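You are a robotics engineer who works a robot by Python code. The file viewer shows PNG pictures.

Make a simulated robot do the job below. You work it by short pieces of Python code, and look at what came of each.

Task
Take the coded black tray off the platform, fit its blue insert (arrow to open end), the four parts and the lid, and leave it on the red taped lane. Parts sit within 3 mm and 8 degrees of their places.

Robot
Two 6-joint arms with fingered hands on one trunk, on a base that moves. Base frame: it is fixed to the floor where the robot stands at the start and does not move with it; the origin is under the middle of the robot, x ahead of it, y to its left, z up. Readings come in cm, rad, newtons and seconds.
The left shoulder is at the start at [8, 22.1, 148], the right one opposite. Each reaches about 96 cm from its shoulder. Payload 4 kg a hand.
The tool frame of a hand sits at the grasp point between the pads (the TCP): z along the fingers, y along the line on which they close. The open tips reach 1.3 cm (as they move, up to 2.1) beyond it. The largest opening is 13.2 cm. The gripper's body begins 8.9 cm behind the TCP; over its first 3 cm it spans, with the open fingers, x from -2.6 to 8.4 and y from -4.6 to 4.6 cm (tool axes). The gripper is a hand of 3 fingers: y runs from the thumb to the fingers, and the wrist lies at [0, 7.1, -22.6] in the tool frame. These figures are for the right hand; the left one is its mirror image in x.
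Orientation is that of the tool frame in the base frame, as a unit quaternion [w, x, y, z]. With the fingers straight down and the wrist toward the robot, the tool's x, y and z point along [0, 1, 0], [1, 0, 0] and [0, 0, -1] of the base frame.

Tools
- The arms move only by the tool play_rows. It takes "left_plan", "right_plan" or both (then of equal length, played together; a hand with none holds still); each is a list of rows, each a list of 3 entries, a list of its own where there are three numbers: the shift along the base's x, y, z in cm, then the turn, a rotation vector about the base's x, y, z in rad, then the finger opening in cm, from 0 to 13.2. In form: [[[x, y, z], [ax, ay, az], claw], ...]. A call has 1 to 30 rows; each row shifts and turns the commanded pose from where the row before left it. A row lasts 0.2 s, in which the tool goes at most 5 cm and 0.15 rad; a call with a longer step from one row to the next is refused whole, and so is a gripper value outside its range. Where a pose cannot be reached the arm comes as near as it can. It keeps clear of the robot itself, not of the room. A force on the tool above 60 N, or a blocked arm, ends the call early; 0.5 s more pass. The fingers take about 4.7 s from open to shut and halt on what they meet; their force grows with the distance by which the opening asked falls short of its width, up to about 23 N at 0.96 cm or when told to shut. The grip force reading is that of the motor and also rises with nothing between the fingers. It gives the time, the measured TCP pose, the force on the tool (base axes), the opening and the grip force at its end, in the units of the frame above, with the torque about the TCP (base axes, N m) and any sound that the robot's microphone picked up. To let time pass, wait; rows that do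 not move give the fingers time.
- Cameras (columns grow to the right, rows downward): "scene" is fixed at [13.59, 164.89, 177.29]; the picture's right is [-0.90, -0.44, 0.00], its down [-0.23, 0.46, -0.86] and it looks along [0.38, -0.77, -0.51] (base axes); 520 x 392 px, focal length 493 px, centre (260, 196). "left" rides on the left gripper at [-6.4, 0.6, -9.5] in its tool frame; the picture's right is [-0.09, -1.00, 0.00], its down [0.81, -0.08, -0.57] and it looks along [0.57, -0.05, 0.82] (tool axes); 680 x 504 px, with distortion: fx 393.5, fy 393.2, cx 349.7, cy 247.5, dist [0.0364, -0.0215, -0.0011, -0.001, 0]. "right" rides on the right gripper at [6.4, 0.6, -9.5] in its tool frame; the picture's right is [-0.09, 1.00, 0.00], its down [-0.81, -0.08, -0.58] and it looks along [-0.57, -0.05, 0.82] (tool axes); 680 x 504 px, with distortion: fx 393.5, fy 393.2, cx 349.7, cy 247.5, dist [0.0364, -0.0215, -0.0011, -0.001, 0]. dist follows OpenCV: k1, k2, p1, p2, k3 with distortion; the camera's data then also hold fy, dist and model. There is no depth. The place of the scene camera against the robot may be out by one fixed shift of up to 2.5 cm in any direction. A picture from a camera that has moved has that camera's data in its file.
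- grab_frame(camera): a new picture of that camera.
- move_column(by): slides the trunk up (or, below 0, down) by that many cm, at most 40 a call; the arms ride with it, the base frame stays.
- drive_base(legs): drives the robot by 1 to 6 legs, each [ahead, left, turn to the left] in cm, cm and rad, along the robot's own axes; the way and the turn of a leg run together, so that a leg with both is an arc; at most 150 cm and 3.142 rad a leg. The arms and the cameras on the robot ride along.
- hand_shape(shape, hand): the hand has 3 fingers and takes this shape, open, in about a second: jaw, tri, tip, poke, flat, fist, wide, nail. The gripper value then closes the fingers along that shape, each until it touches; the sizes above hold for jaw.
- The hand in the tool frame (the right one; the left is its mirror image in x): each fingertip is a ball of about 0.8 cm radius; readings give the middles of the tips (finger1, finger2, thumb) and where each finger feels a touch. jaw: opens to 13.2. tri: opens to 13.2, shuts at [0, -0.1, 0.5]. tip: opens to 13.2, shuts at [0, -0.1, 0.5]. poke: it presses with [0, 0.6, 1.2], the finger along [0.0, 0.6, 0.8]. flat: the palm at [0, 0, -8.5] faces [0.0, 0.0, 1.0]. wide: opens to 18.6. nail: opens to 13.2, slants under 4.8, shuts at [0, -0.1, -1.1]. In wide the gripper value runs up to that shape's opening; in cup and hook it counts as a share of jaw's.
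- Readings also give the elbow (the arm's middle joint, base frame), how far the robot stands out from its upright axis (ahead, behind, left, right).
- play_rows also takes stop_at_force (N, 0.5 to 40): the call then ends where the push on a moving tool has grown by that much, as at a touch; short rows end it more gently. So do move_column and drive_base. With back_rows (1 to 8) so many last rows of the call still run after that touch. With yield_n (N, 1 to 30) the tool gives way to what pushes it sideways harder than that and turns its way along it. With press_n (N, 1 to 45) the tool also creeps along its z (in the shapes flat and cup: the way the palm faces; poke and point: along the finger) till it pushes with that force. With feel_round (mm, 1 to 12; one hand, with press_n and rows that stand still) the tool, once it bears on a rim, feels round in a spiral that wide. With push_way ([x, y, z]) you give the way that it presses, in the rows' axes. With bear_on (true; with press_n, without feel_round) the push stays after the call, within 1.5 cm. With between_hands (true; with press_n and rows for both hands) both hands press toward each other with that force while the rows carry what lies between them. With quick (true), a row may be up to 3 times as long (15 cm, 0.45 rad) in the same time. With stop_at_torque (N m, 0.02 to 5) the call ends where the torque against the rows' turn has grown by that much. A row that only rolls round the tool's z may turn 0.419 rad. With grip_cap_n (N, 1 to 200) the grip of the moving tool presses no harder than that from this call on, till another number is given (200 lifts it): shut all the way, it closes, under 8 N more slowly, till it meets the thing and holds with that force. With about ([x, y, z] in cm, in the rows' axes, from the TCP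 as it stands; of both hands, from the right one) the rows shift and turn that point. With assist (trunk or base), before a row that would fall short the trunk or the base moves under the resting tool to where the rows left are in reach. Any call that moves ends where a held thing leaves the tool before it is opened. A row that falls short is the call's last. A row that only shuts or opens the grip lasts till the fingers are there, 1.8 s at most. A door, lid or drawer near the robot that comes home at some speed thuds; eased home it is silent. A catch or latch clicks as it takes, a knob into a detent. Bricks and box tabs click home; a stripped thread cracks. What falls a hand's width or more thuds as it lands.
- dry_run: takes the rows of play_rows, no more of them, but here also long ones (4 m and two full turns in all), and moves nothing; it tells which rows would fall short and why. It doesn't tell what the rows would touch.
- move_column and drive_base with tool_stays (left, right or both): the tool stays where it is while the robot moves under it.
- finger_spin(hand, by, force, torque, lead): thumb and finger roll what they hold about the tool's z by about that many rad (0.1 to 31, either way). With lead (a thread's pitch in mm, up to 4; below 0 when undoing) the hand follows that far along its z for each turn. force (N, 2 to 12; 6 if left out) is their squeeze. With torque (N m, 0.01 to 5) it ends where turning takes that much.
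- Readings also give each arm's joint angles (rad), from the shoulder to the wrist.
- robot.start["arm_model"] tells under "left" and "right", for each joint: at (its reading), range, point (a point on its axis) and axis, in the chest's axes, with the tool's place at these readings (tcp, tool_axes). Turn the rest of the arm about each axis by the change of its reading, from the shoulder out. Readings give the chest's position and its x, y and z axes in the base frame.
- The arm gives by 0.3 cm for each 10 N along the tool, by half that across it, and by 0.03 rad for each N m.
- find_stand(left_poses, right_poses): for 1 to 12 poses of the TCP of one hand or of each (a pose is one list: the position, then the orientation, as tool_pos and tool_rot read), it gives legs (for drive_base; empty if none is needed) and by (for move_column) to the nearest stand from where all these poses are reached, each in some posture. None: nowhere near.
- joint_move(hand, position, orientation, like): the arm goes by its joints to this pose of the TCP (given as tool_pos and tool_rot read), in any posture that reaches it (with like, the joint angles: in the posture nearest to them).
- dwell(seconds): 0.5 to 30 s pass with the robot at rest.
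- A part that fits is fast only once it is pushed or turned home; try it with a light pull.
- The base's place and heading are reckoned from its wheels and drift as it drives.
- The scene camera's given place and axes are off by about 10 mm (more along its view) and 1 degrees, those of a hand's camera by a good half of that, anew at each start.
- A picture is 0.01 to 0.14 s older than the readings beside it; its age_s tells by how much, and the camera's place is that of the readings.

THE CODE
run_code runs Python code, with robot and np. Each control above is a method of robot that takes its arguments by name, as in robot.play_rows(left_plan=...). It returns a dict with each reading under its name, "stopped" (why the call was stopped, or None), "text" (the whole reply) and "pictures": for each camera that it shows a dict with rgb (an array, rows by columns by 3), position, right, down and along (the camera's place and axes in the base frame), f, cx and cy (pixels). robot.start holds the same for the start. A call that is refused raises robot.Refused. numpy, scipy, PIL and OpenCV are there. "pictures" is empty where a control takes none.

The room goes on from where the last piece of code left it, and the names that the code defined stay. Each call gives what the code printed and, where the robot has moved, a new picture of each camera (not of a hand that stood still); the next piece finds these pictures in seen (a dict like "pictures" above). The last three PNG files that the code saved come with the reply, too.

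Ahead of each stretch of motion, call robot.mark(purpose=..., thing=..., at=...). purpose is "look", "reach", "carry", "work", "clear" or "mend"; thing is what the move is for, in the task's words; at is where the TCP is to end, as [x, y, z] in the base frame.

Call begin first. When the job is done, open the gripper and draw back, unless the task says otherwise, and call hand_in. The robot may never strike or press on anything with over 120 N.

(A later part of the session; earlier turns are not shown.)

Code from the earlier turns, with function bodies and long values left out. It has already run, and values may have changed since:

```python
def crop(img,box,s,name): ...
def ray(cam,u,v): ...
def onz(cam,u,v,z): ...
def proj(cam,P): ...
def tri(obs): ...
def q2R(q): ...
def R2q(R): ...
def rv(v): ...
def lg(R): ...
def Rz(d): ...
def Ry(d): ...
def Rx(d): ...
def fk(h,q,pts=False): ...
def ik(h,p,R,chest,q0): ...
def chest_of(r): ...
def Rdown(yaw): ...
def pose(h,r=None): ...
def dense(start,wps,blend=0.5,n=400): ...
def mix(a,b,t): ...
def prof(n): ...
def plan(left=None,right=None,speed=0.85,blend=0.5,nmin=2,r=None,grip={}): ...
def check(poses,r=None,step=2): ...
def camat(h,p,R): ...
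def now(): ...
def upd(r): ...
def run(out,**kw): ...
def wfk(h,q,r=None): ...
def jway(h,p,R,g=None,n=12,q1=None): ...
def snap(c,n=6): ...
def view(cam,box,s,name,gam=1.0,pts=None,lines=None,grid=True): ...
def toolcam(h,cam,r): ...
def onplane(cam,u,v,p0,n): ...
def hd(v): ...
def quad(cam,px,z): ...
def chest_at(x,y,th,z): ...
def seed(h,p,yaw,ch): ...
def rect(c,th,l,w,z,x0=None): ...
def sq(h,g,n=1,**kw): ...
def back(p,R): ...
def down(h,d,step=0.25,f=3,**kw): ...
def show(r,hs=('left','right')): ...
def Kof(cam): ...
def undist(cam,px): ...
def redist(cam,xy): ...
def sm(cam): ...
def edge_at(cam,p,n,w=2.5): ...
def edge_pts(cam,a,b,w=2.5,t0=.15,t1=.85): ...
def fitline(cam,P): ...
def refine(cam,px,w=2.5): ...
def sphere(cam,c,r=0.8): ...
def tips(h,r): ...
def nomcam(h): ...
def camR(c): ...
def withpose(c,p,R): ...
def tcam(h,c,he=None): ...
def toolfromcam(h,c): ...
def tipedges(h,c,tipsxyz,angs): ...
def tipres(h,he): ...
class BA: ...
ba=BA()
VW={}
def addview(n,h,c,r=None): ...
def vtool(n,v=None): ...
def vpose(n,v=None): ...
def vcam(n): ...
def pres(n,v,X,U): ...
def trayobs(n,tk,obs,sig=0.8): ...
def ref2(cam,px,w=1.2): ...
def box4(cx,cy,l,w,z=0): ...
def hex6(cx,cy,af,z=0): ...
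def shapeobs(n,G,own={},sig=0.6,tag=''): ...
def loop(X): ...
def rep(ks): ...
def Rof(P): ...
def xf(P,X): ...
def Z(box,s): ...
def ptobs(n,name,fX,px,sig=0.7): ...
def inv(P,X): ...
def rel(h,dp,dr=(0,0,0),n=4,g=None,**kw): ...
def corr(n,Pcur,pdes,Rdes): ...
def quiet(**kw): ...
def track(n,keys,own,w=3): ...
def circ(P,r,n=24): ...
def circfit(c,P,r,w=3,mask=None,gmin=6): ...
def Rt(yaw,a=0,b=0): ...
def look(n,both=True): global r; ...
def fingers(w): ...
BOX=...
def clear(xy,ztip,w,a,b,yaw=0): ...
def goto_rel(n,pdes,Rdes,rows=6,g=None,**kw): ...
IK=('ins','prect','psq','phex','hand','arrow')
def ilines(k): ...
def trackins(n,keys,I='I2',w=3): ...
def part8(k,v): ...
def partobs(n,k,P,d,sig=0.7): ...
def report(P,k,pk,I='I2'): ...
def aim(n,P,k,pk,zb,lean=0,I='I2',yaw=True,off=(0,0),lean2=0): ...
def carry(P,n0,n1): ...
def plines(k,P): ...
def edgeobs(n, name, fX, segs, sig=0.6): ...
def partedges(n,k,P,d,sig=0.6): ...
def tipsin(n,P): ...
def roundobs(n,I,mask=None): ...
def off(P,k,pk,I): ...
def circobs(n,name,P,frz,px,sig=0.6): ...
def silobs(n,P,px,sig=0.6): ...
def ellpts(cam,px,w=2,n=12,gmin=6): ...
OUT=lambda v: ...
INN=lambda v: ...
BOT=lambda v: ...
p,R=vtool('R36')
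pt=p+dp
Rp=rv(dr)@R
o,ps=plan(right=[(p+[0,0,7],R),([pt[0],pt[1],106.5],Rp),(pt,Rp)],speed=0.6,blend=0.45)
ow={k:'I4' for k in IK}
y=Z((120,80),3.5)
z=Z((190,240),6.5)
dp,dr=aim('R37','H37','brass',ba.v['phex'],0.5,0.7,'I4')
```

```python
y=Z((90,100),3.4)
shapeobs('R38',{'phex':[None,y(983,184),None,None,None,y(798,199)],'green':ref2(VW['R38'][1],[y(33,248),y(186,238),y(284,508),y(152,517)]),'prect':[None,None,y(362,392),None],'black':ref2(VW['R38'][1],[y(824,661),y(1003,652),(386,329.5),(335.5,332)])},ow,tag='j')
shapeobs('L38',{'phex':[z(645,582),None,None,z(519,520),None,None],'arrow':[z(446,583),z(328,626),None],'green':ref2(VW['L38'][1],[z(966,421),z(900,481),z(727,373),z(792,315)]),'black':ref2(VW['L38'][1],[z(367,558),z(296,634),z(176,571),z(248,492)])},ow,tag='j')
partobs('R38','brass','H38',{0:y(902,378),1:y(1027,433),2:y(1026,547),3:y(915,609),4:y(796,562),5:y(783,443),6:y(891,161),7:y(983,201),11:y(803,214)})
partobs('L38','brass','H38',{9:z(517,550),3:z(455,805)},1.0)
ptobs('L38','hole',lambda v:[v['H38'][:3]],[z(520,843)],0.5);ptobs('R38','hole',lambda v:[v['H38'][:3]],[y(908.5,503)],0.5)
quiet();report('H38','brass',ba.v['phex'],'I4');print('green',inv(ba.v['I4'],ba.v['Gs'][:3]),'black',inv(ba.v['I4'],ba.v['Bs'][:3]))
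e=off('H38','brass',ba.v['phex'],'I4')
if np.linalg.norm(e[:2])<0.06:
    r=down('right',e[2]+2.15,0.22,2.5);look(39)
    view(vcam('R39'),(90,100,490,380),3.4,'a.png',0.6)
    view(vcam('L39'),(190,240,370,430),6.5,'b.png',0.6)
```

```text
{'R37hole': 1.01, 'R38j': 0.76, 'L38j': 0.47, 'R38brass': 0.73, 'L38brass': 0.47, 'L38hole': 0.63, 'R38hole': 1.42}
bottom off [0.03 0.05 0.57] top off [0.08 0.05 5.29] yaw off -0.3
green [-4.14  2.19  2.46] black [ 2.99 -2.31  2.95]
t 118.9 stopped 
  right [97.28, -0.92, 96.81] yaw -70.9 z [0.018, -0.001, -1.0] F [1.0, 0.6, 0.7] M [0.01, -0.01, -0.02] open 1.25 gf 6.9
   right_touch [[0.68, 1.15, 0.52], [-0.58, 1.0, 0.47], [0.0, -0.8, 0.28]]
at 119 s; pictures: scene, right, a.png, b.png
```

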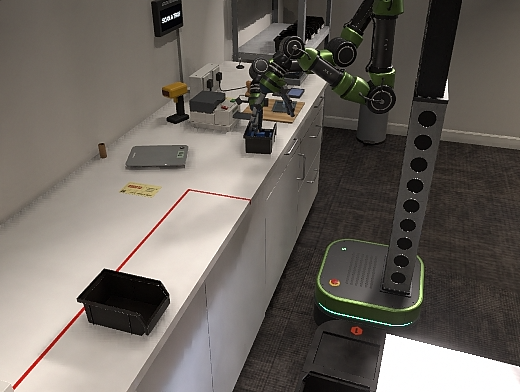

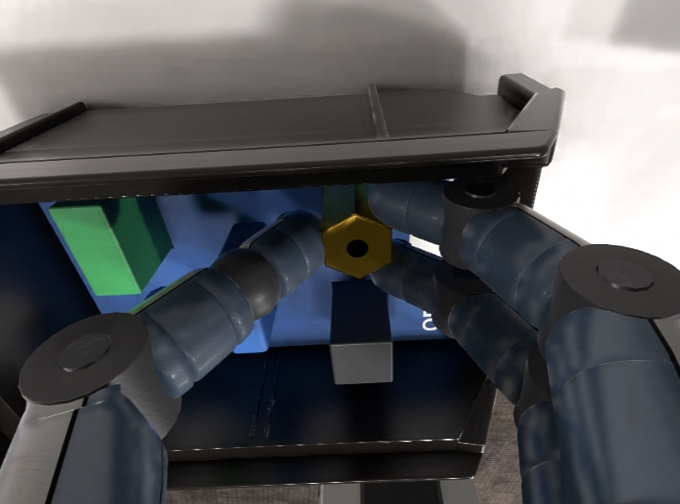

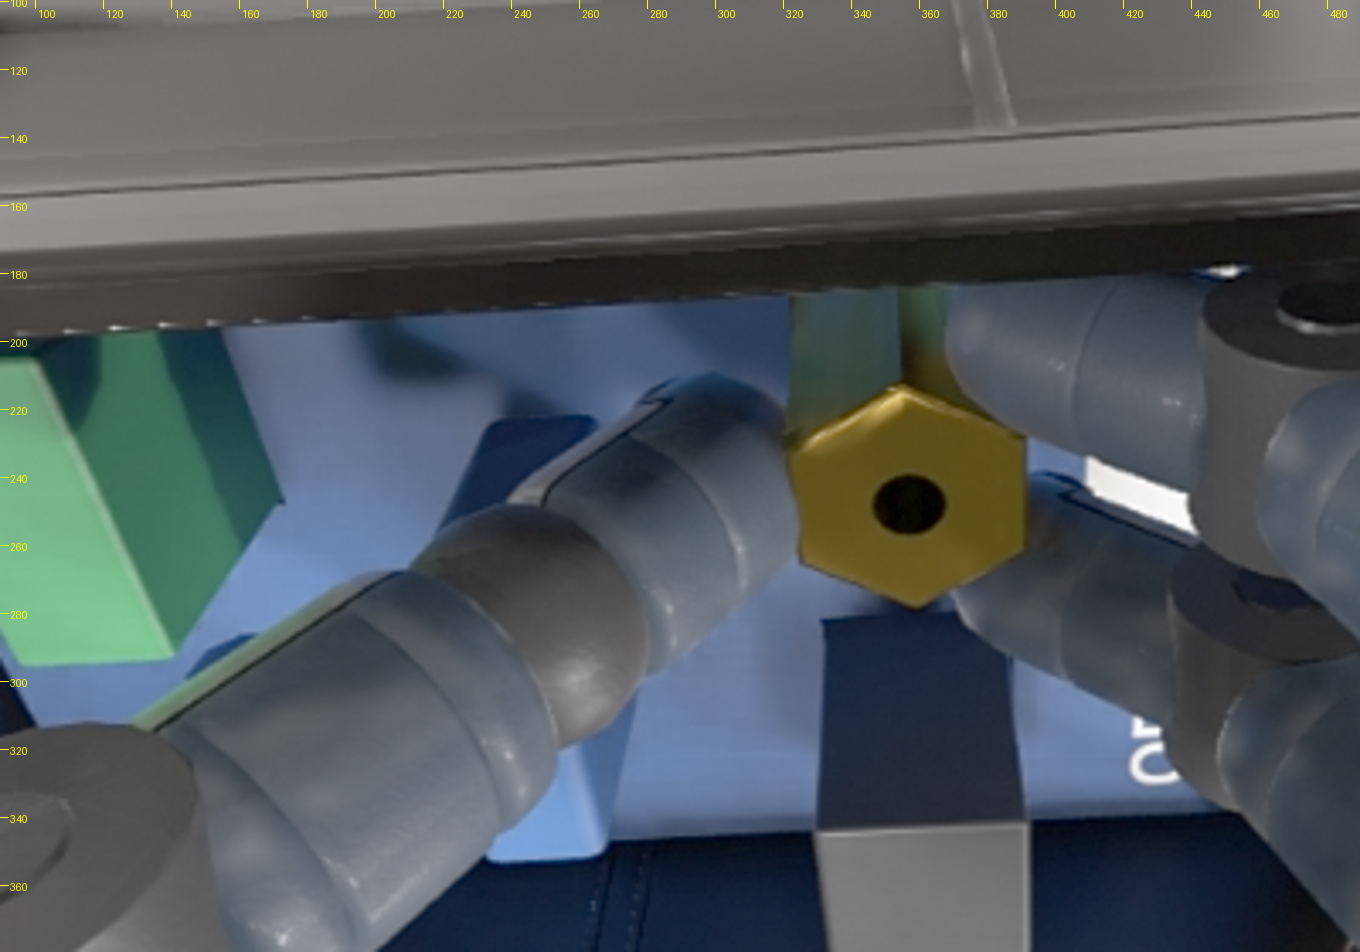

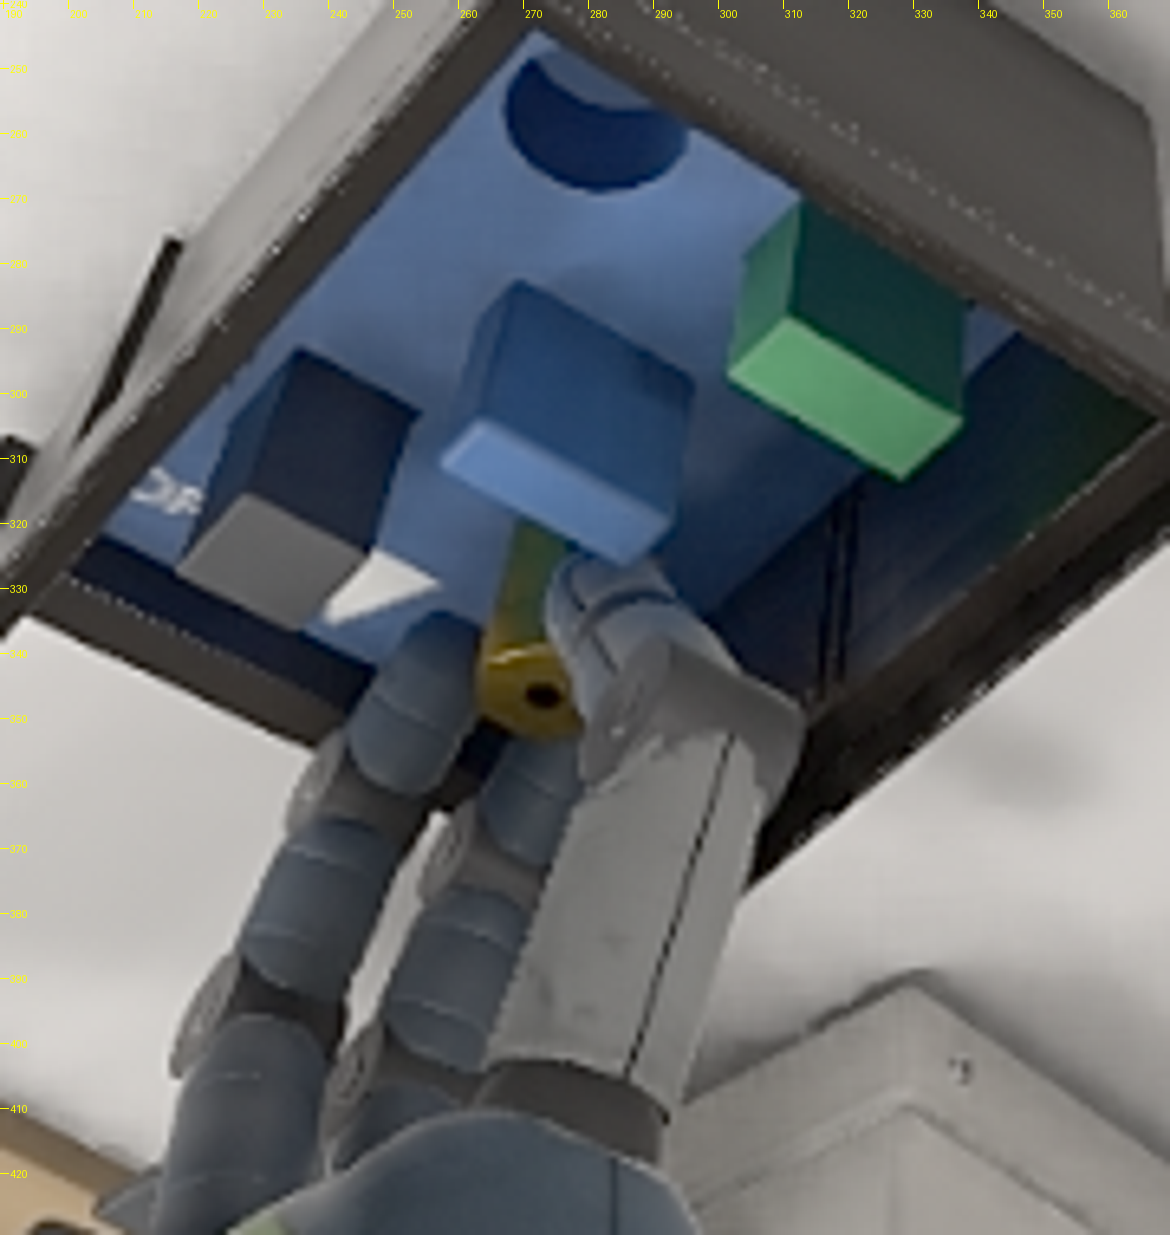

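```python
def clr(ztip,w,a,b,yaw,sh=0.1):
    R=Rt(yaw,a,b);F=fingers(w);P=(F[:,:3]-[0,0.15,.45])@R.T+[-4.185+sh,-2.25,ztip];out={}
    for k,(lo,hi) in {**BOX,'green':((-4.85,.72,2.7),(-3.45,3.7,5.25))}.items():
        q=np.maximum(np.array(lo)-P,P-np.array(hi));out[k]=float((np.linalg.norm(np.maximum(q,0),axis=1)+np.minimum(q.max(1),0)-F[:,3]).min())
    k=min(out,key=out.get);return out[k],k
res=[]
for yaw in (-60,-45,-30,-20,-10,0,10,20,30,45,60,150,165,180,195):
    for a in (-12,-8,-4,0,4,8,12):
        for b in (-20,-10,0,5,10,15,20,30):
            for zt in np.arange(4.8,7,0.1):
                c,k=clr(zt,1.95,a,b,yaw)
                if c>0: res.append((round(zt,1),yaw,a,b,k));break
for yaw in sorted(set(x[1] for x in res)): print(sorted([x for x in res if x[1]==yaw])[:2],sorted([x for x in res if x[1]==yaw and abs(x[3])<=10])[:1])
```

```text
[(np.float64(6.6), -60, -12, 30, 'sideR'), (np.float64(6.8), -60, -8, 30, 'sideR')] []
[(np.float64(6.6), -45, -12, 30, 'sideR'), (np.float64(6.8), -45, -8, 30, 'sideR')] []
[(np.float64(6.4), -30, -12, 30, 'sideR'), (np.float64(6.6), -30, -8, 30, 'sideR')] []
[(np.float64(6.4), -20, -4, 30, 'handle'), (np.float64(6.5), -20, 0, 30, 'handle')] [(np.float64(6.8), -20, -8, 10, 'sideR')]
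[(np.float64(6.1), -10, 4, 5, 'handle'), (np.float64(6.2), -10, 4, 10, 'handle')] [(np.float64(6.1), -10, 4, 5, 'handle')]
[(np.float64(5.8), 0, 8, -10, 'handle'), (np.float64(6.0), 0, 4, 0, 'rear')] [(np.float64(5.8), 0, 8, -10, 'handle')]
[(np.float64(5.6), 10, 8, -20, 'rear'), (np.float64(5.6), 10, 8, -10, 'handle')] [(np.float64(5.6), 10, 8, -10, 'handle')]
[(np.float64(5.3), 20, 8, -20, 'handle'), (np.float64(5.3), 20, 8, -10, 'handle')] [(np.float64(5.3), 20, 8, -10, 'handle')]
[(np.float64(5.7), 30, 4, 0, 'handle'), (np.float64(5.7), 30, 4, 5, 'handle')] [(np.float64(5.7), 30, 4, 0, 'handle')]
[(np.float64(6.1), 45, 8, 15, 'sideR'), (np.float64(6.1), 45, 12, 10, 'handle')] [(np.float64(6.1), 45, 12, 10, 'handle')]
[(np.float64(6.9), 60, 12, 0, 'sideR'), (np.float64(6.9), 60, 12, 5, 'sideR')] [(np.float64(6.9), 60, 12, 0, 'sideR')]
[(np.float64(4.8), 150, -12, -20, 'green'), (np.float64(4.8), 150, -8, -20, 'green')] [(np.float64(5.6), 150, -8, -10, 'sideR')]
[(np.float64(4.8), 165, -12, -20, 'handle'), (np.float64(4.8), 165, -12, -10, 'rear')] [(np.float64(4.8), 165, -12, -10, 'rear')]
[(np.float64(5.2), 180, -12, 10, 'handle'), (np.float64(5.3), 180, -12, 15, 'rear')] [(np.float64(5.2), 180, -12, 10, 'handle')]
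[(np.float64(6.2), 195, -8, -10, 'handle'), (np.float64(6.3), 195, -4, -10, 'rear')] [(np.float64(6.2), 195, -8, -10, 'handle')]
at 119 s; pictures: none, as the robot has not moved
```

```python
for a in (4,6,8): print([(zt,np.round(clr(zt,1.95,a,-4,20)[0],2),clr(zt,1.95,a,-4,20)[1]) for zt in (5.3,5.5,5.7)])
robot.mark(purpose='clear',thing='brass hexagon part',at=[97.3,-0.9,103])
r=sq('right',1.95,1)
Ps=ba.v['Psteel'];Rb=Rt(-105,6,-4);p,R,_=pose('right')
o,ps=plan(right=[(p+[0,0,7],R,1.95),([Ps[0],Ps[1],105],Rb,3.6),([Ps[0],Ps[1],100.2],Rb,3.6)],speed=0.6,blend=0.45);check(ps)
d=robot.dry_run(**o)['text'];print(d)
robot.mark(purpose='reach',thing='steel sleeve part',at=[Ps[0],Ps[1],96.9])
if d.startswith('every') and r['right_grasp_force']<1:
    r=run(o);look(40)
    view(vcam('R40'),(200,60,500,320),4.4,'a.png',0.8,lines=[circ(ba.v['Psteel'],1.2)])
    view(vcam('L40'),(160,190,400,410),5.5,'b.png',0.6)
```

```text
[(5.3, np.float64(-0.21), 'rear'), (5.5, np.float64(-0.09), 'rear'), (5.7, np.float64(0.01), 'rear')]
[(5.3, np.float64(-0.1), 'rear'), (5.5, np.float64(0.01), 'rear'), (5.7, np.float64(0.12), 'rear')]
[(5.3, np.float64(-0.03), 'handle'), (5.5, np.float64(0.12), 'rear'), (5.7, np.float64(0.21), 'rear')]
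t 120.1 stopped 
  right [97.26, -0.97, 96.76] yaw -70.9 z [0.016, 0.001, -1.0] F [0.9, -0.7, 2.4] M [0.04, 0.04, -0.02] open 1.93 gf 0.0
   left_mean force [0.18, 0.12, 0.14]
   right_mean force [0.67, -0.42, 1.28]
   right_touch [None, None, [-0.44, -2.67, -0.33]]
  tips [[1.23, 1.69, 0.52], [-1.17, 1.77, 0.5], [-0.02, -1.57, 0.24]]
right 23 rows; margins 0.72 0.66 0.55 0.51 0.48 0.45 0.43 0.42 0.42 0.42 0.45 0.54 0.55 q [ 0.33  0.53  0.    1.03  0.8  -1.46  1.58]
every row is in reach
right fingertips at the last pose, as now bent (base frame): [[119.3, -46.9, 99.5], [117.0, -46.3, 99.3], [119.0, -43.5, 100.0]]
t 125.9 stopped 
  right [118.72, -45.01, 100.06] yaw -104.6 z [0.095, 0.084, -0.992] F [-0.3, -0.8, -0.1] M [0.04, -0.01, -0.01] open 3.39 gf 0.0
at 126 s; pictures: scene, right, a.png, b.png
```

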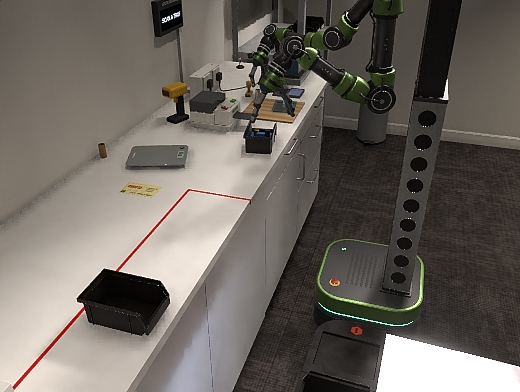

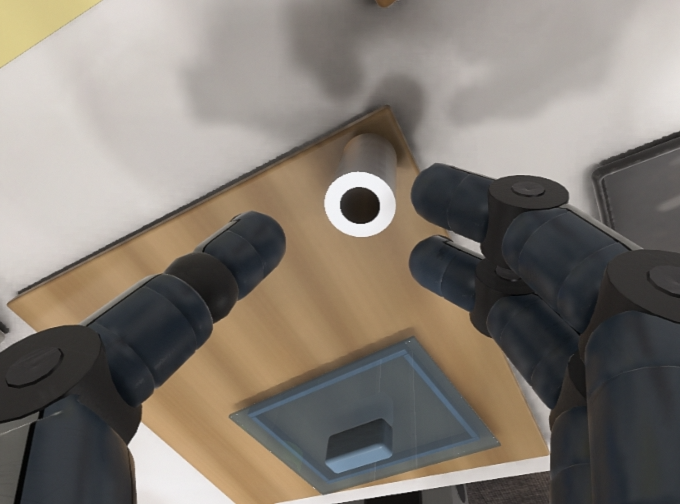

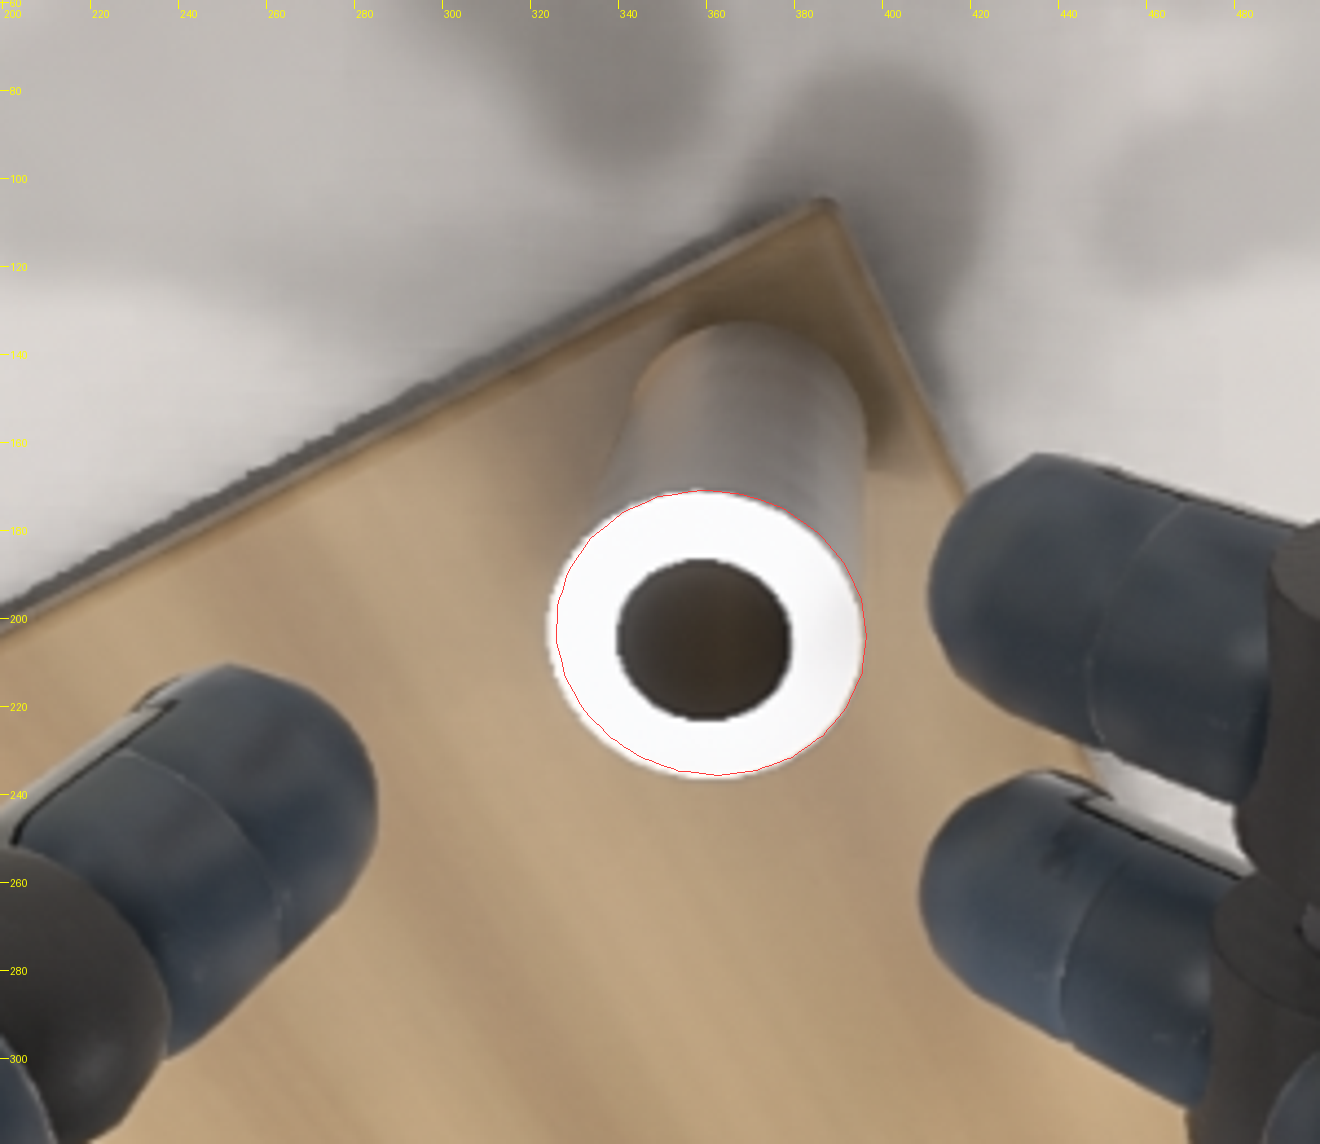

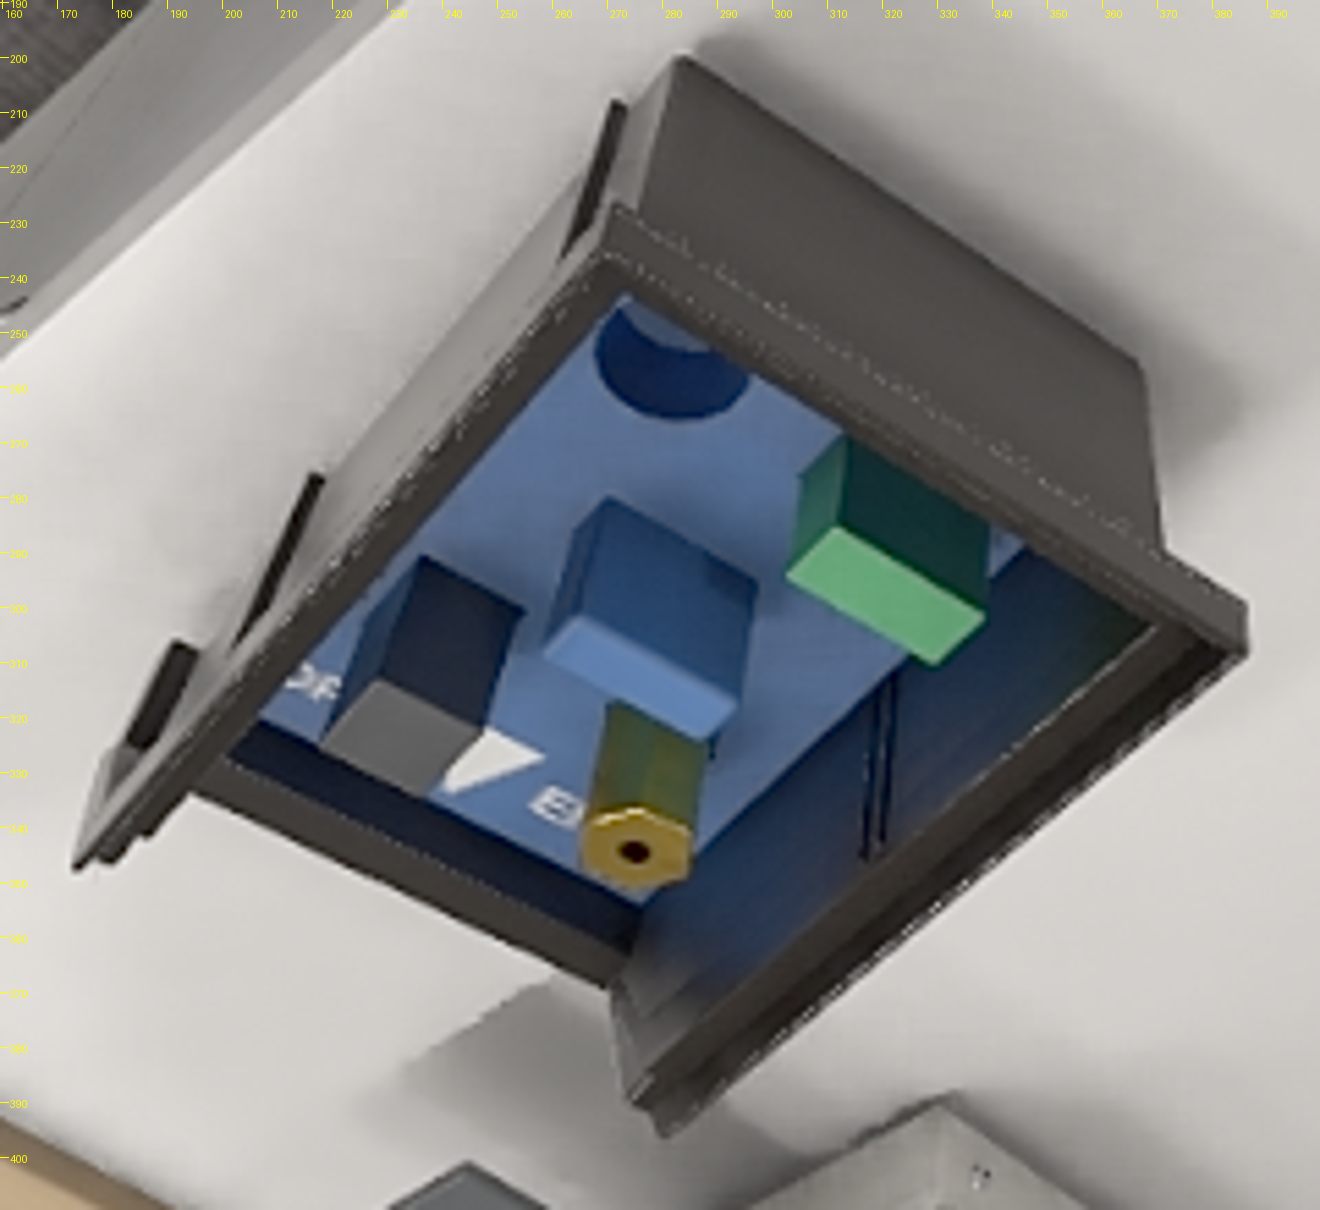

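```python
z=Z((200,60),4.4);c=VW['R40'][1]
circobs('R40','i','Psteel',INN,ellpts(c,proj(vcam('R40'),circ(ba.v['Psteel'],0.69)),4),1.2)
circobs('R40','o','Psteel',OUT,ellpts(c,proj(vcam('R40'),circ(ba.v['Psteel'],1.2)),4),1.2)
circobs('R40','b','Psteel',BOT,[z(742,321),z(810,341),z(682,336),z(850,380)],1.0)
shapeobs('R40',track('R40',['lid'],{'lid':'Plid'},3),sig=1.0)
quiet();rep(['Psteel','steel','hsteel','Plid','lid'])
Ps=ba.v['Psteel'];Rg=Rt(-105,6,-4);pg=Ps[:3]+[0,0,-0.72]-Rg@[0,0.15,.47]
r=goto_rel('R40',pg,Rg,6,3.1);look(41,False);c=VW['R41'][1]
circobs('R41','i','Psteel',INN,ellpts(c,proj(vcam('R41'),circ(ba.v['Psteel'],0.69)),6),1.2)
quiet(free=['dR41']);ba.var('Pst',[*Ps[:3],-105],[1,1,1,1]);tipsin(41,'Pst')
view(vcam('R41'),(200,80,500,340),4.4,'a.png',0.8,lines=[circ(ba.v['Psteel'],1.2)])
```

```text
{'L38brass': 0.49, 'L38hole': 0.64, 'R38hole': 1.42, 'R40i': 0.27, 'R40o': 0.2, 'R40b': 0.28, 'R40': 1.19}
Psteel [118.49 -45.07  97.18  -0.  ] [0.04 0.04 0.06 1.  ]
steel [1.2  0.69] [0.01 0.  ]
hsteel [4.63] [0.1]
Plid [101.61 -39.18  93.39 -73.33] [0.05 0.04 0.05 0.13]
lid [14.36 10.53] [0.03 0.04]
t 127.4 stopped 
  right [118.58, -44.96, 96.96] yaw -105.1 z [0.094, 0.084, -0.992] F [0.6, -0.1, -0.8] M [0.03, -0.01, 0.01] open 3.13 gf 0.0
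{'L38hole': 0.64, 'R38hole': 1.42, 'R40i': 0.27, 'R40o': 0.2, 'R40b': 0.28, 'R40': 1.19, 'R41i': 0.1}
tips in part [[2.29, 1.14, -0.85], [2.22, -1.21, -1.02], [-2.68, 0.03, -0.28]]
at 127 s; pictures: scene, right, a.png
```

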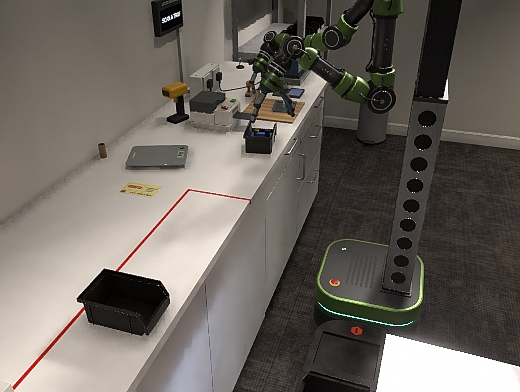

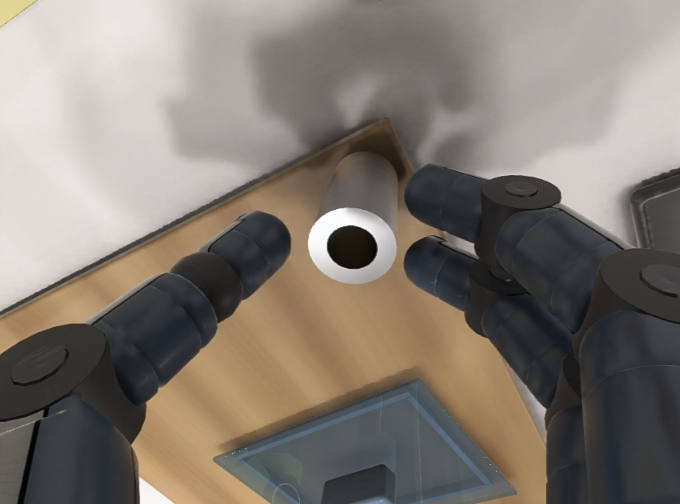

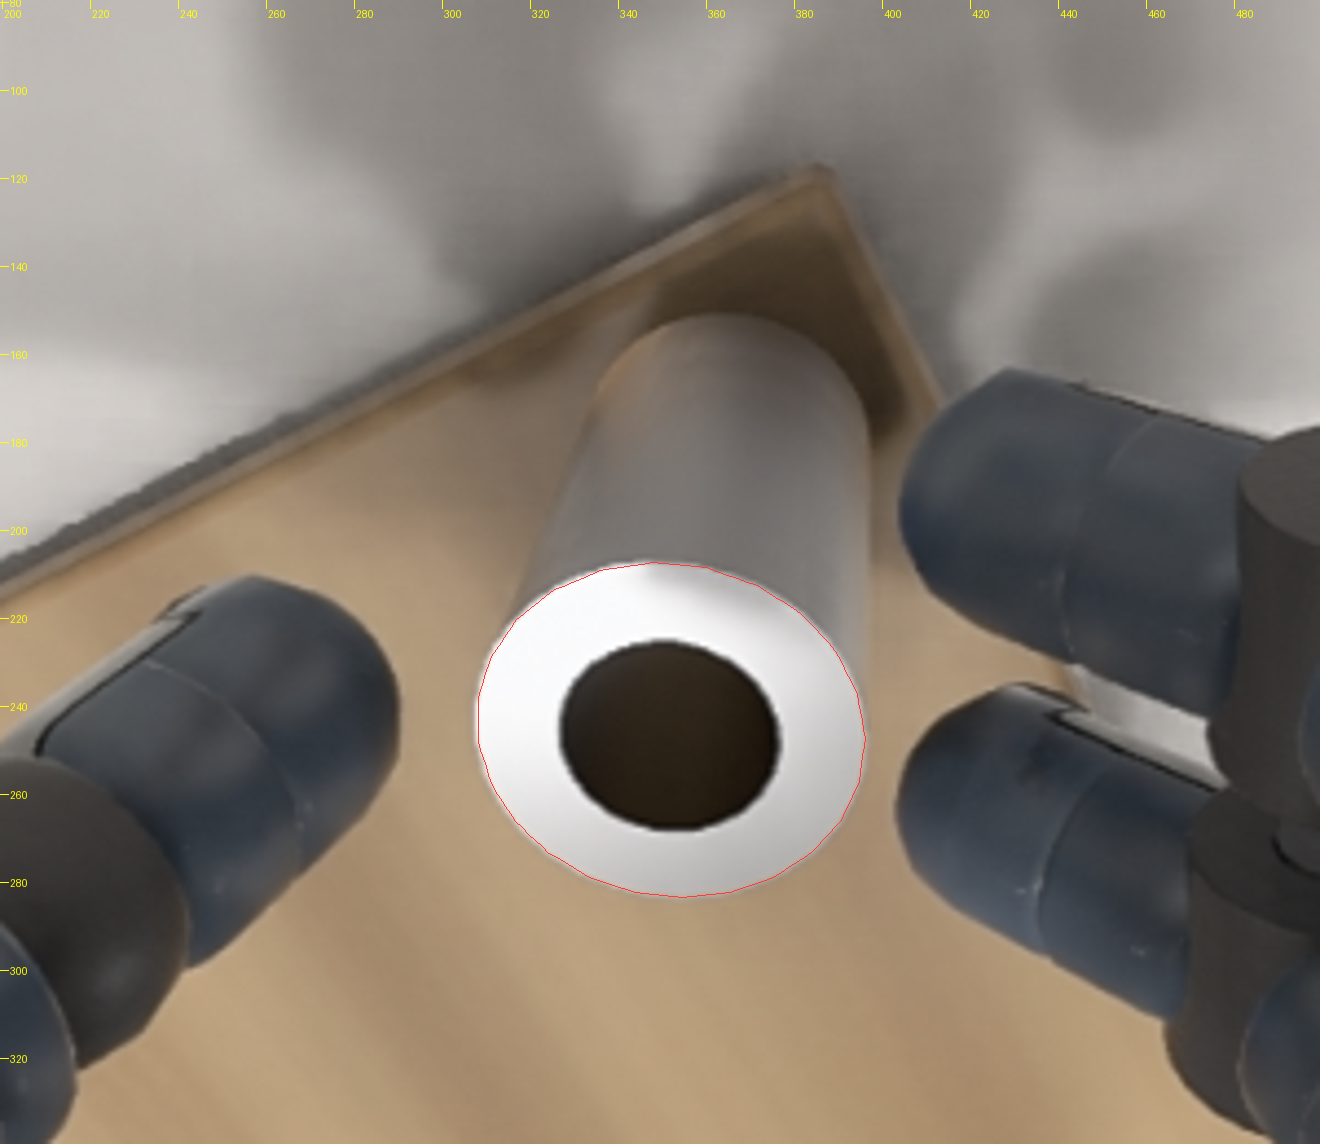

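```python
z=Z((200,80),4.4)
circobs('R41','b','Psteel',BOT,[z(727,312),z(800,331),z(655,333),z(850,380)],1.0)
r=run({'right_plan':[[[0,0,-0.18],[0,0,0],2.7]]+[[[0,0,0],[0,0,0],0]]*3},grip_cap_n=7.5);print(r['right_fingertips'])
look(42,False)
view(vcam('R42'),(200,80,500,340),4.4,'a.png',0.8,lines=[circ(ba.v['Psteel'],1.2),circ(ba.v['Psteel']-[0,0,4.6,0],1.2)])
```

```text
t 129.1 stopped 
  right [118.49, -44.91, 96.91] yaw -105.1 z [0.093, 0.08, -0.992] F [-0.2, -0.3, 0.4] M [0.01, -0.02, 0.02] open 1.7 gf 5.5
   left_mean force [-0.17, 0.16, -0.13]
   right_mean force [-0.32, -0.37, 0.0]
   right_touch [[0.68, 1.16, 0.61], [-0.7, 1.08, 0.66], [-0.01, -0.99, 0.24]]
[[1.21, 1.66, 0.48], [-1.22, 1.58, 0.54], [0.02, -1.64, 0.46]]
at 129 s; pictures: scene, right, a.png
```

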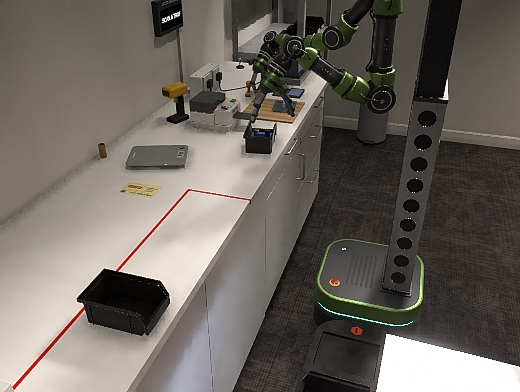

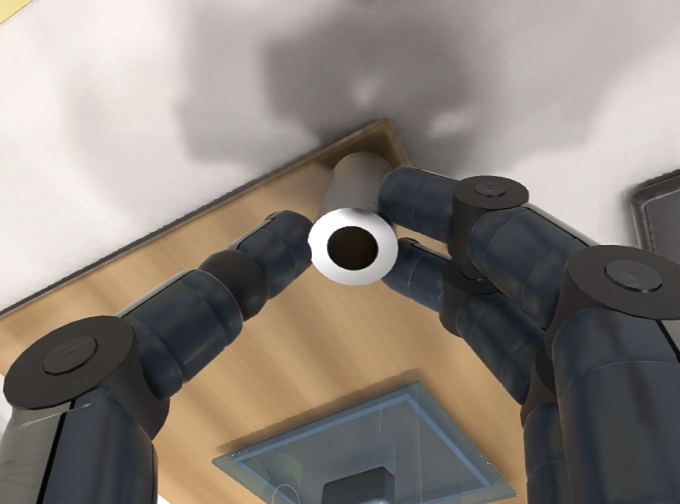

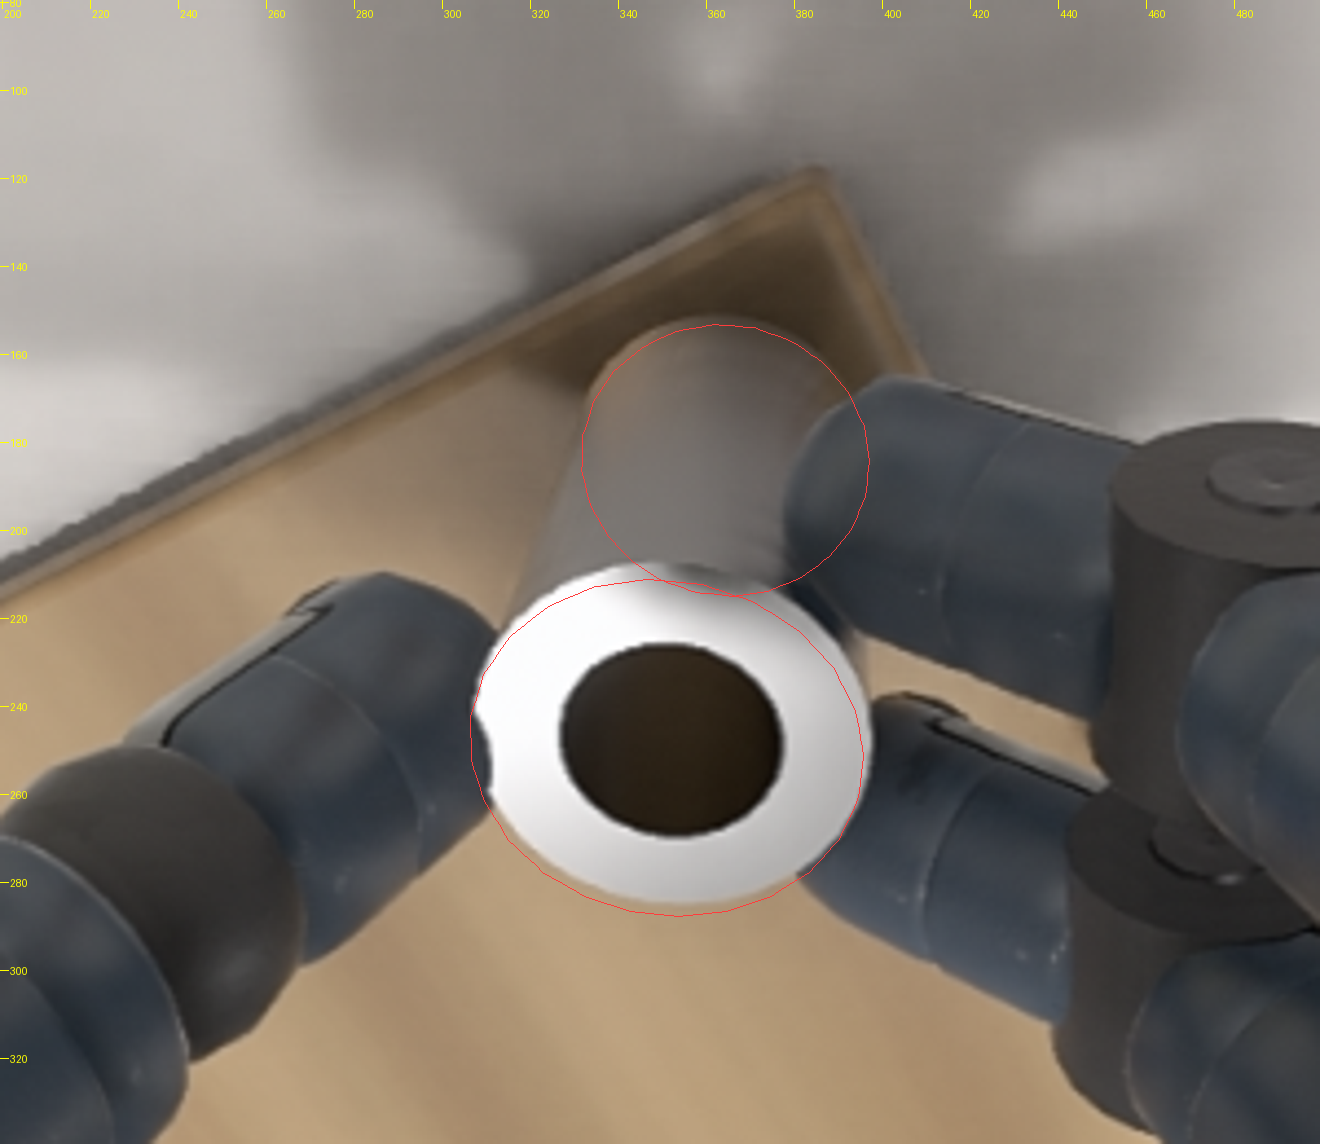

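```python
tg=xf(ba.v['I4'],[[-4.185,-2.25,0]])[0]
robot.mark(purpose='carry',thing='steel sleeve part',at=[tg[0],tg[1],97.5])
r=rel('right',[0,0,1.5],n=5);print(r['right_fingertips']);look(43,False)
view(vcam('R43'),(200,80,500,340),4.4,'a.png',0.8)
```

```text
t 130.4 stopped 
  right [118.39, -44.92, 98.32] yaw -105.1 z [0.093, 0.08, -0.992] F [0.2, -0.9, -0.6] M [0.0, -0.02, -0.02] open 1.63 gf 7.6
   right_touch [[0.81, 1.2, 0.46], [-0.77, 1.17, 0.57], [0.0, -1.04, 0.3]]
[[1.21, 1.66, 0.48], [-1.13, 1.57, 0.61], [0.02, -1.64, 0.46]]
at 130 s; pictures: scene, right, a.png
```

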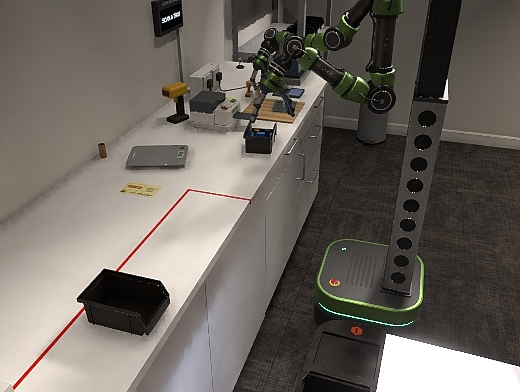

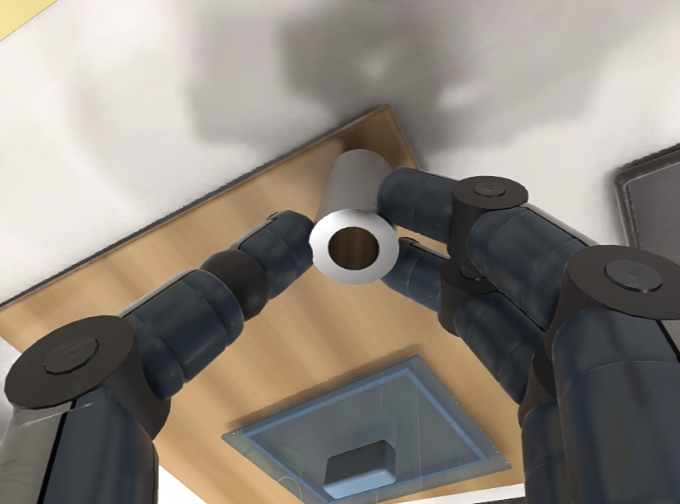

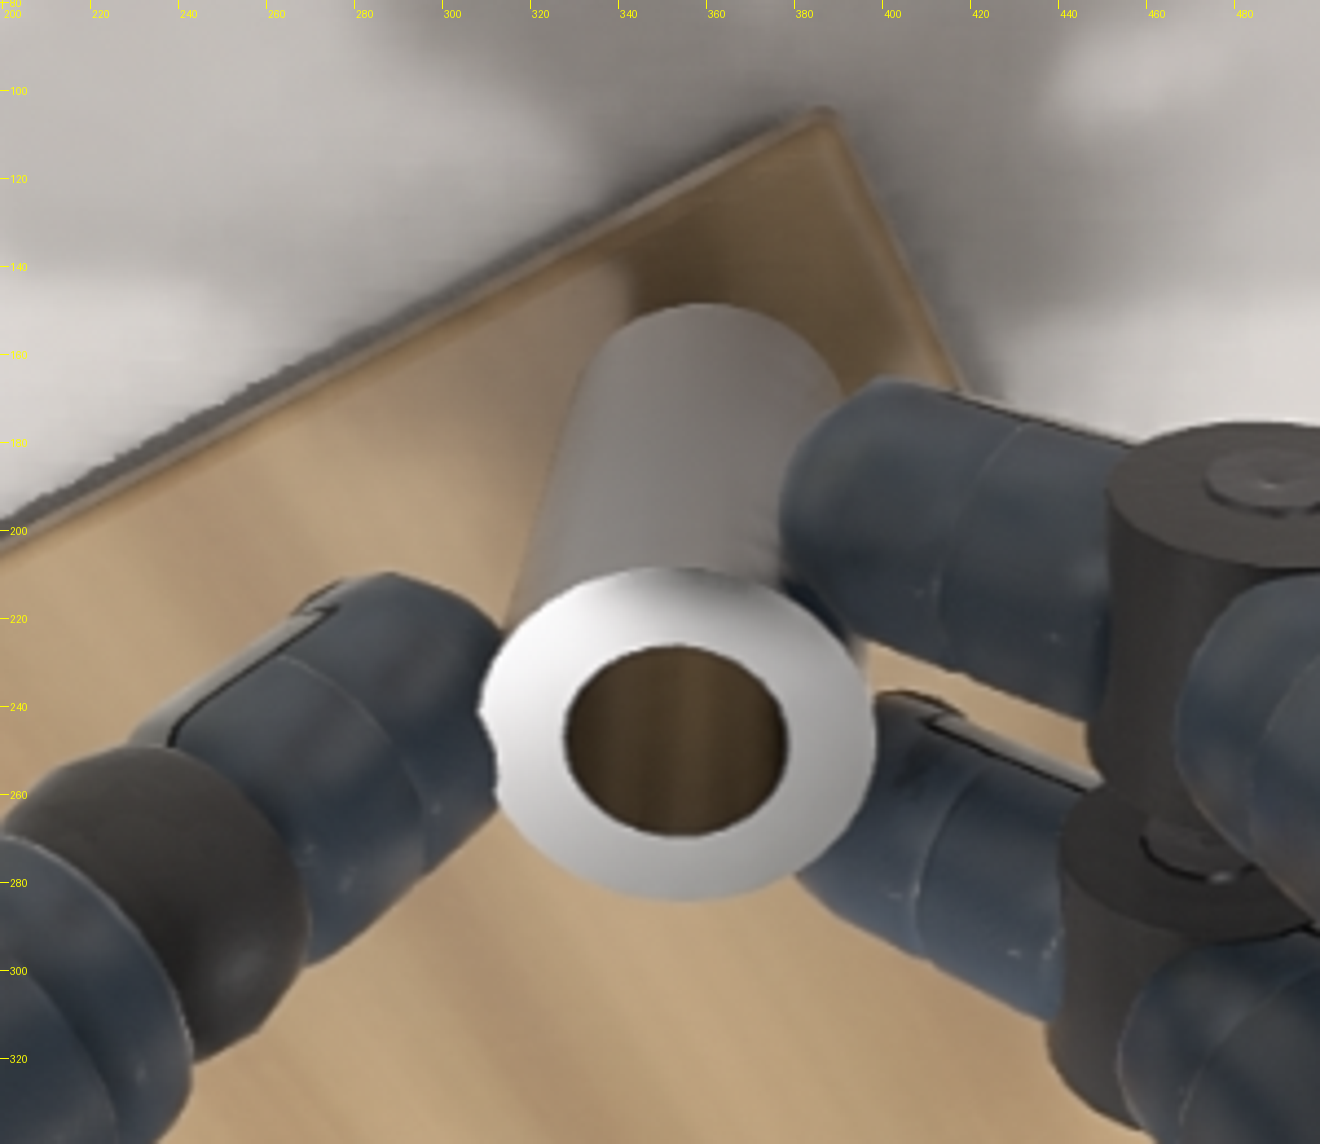

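```python
ba.var('S43',[118.45,-45.1,98.6,-125,0,0],[2,2,2,.01,10,10]);c=VW['R43'][1]
circobs('R43','i','S43',INN,ellpts(c,[z(564,738),z(672,644),z(789,742),z(680,838),z(598,672),z(757,810)]))
circobs('R43','o','S43',OUT,[z(481,700),z(670,566),z(877,745),z(685,901),z(540,612),z(540,848),z(830,845)])
circobs('R43','b','S43',BOT,[z(705,302),z(790,330),z(630,323),z(830,372),z(592,359)],0.8)
silobs('R43','S43',[z(549,470),z(520,575)],1.0)
quiet();rep(['S43','steel','hsteel'])
PK=[-4.185,-2.25]
dp,dr=aim('R43','S43','steel',PK,4.3,1.5,'I4',off=(-0.1,-0.05));p,R=vtool('R43');pt=p+dp;Rp=rv(dr)@R;print(pt,Rp[:,2],hd(Rp[:,1]))
o,ps=plan(right=[(p+[0,0,7.5],R),([pt[0],pt[1],107],Rp),(pt,Rp)],speed=0.55,blend=0.45);check(ps)
d=robot.dry_run(**o)['text'];print(d)
if d.startswith('every'):
    r=run(o);look(44)
    ba.var('S44',carry(ba.v['S43'],'R43','R44'),[2,2,2,.01,10,10])
    view(vcam('R44'),(240,0,640,300),3.4,'a.png',0.6,lines=ilines('I4'))
    view(vcam('L44'),(200,225,380,395),7,'b.png',0.6)
```

```text
{'R40': 1.21, 'R41i': 0.09, 'R41b': 0.25, 'R43i': 0.21, 'R43o': 0.54, 'R43b': 0.36, 'R43sil': 0.23}
S43 [ 118.42  -45.07   98.63 -125.      0.16    2.89] [0.08 0.07 0.09 0.01 0.34 0.27]
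steel [1.2  0.69] [0.01 0.  ]
hsteel [4.66] [0.07]
[ 90.6    4.5  102.99] [-0.    0.1  -0.99] -51.84074529079369
right 28 rows; margins 0.59 0.55 0.44 0.39 0.36 0.34 0.34 0.33 0.34 0.35 0.37 0.39 0.41 0.46 0.51 0.51 q [-0.69  0.45  0.    1.25  0.75 -1.5   1.75]
every row is in reach
right fingertips at the last pose, as now bent (base frame): [[92.6, 3.9, 102.4], [90.6, 2.5, 102.1], [89.6, 5.8, 102.7]]
t 137.1 stopped 
  right [90.43, 4.39, 102.94] yaw -52.0 z [-0.008, 0.105, -0.994] F [-0.2, -0.1, -1.8] M [0.0, 0.01, -0.03] open 1.69 gf 7.0
   right_touch [[0.74, 1.19, 0.53], [-0.72, 1.09, 0.6], [-0.01, -1.08, 0.29]]
at 137 s; pictures: scene, right, a.png, b.png
```

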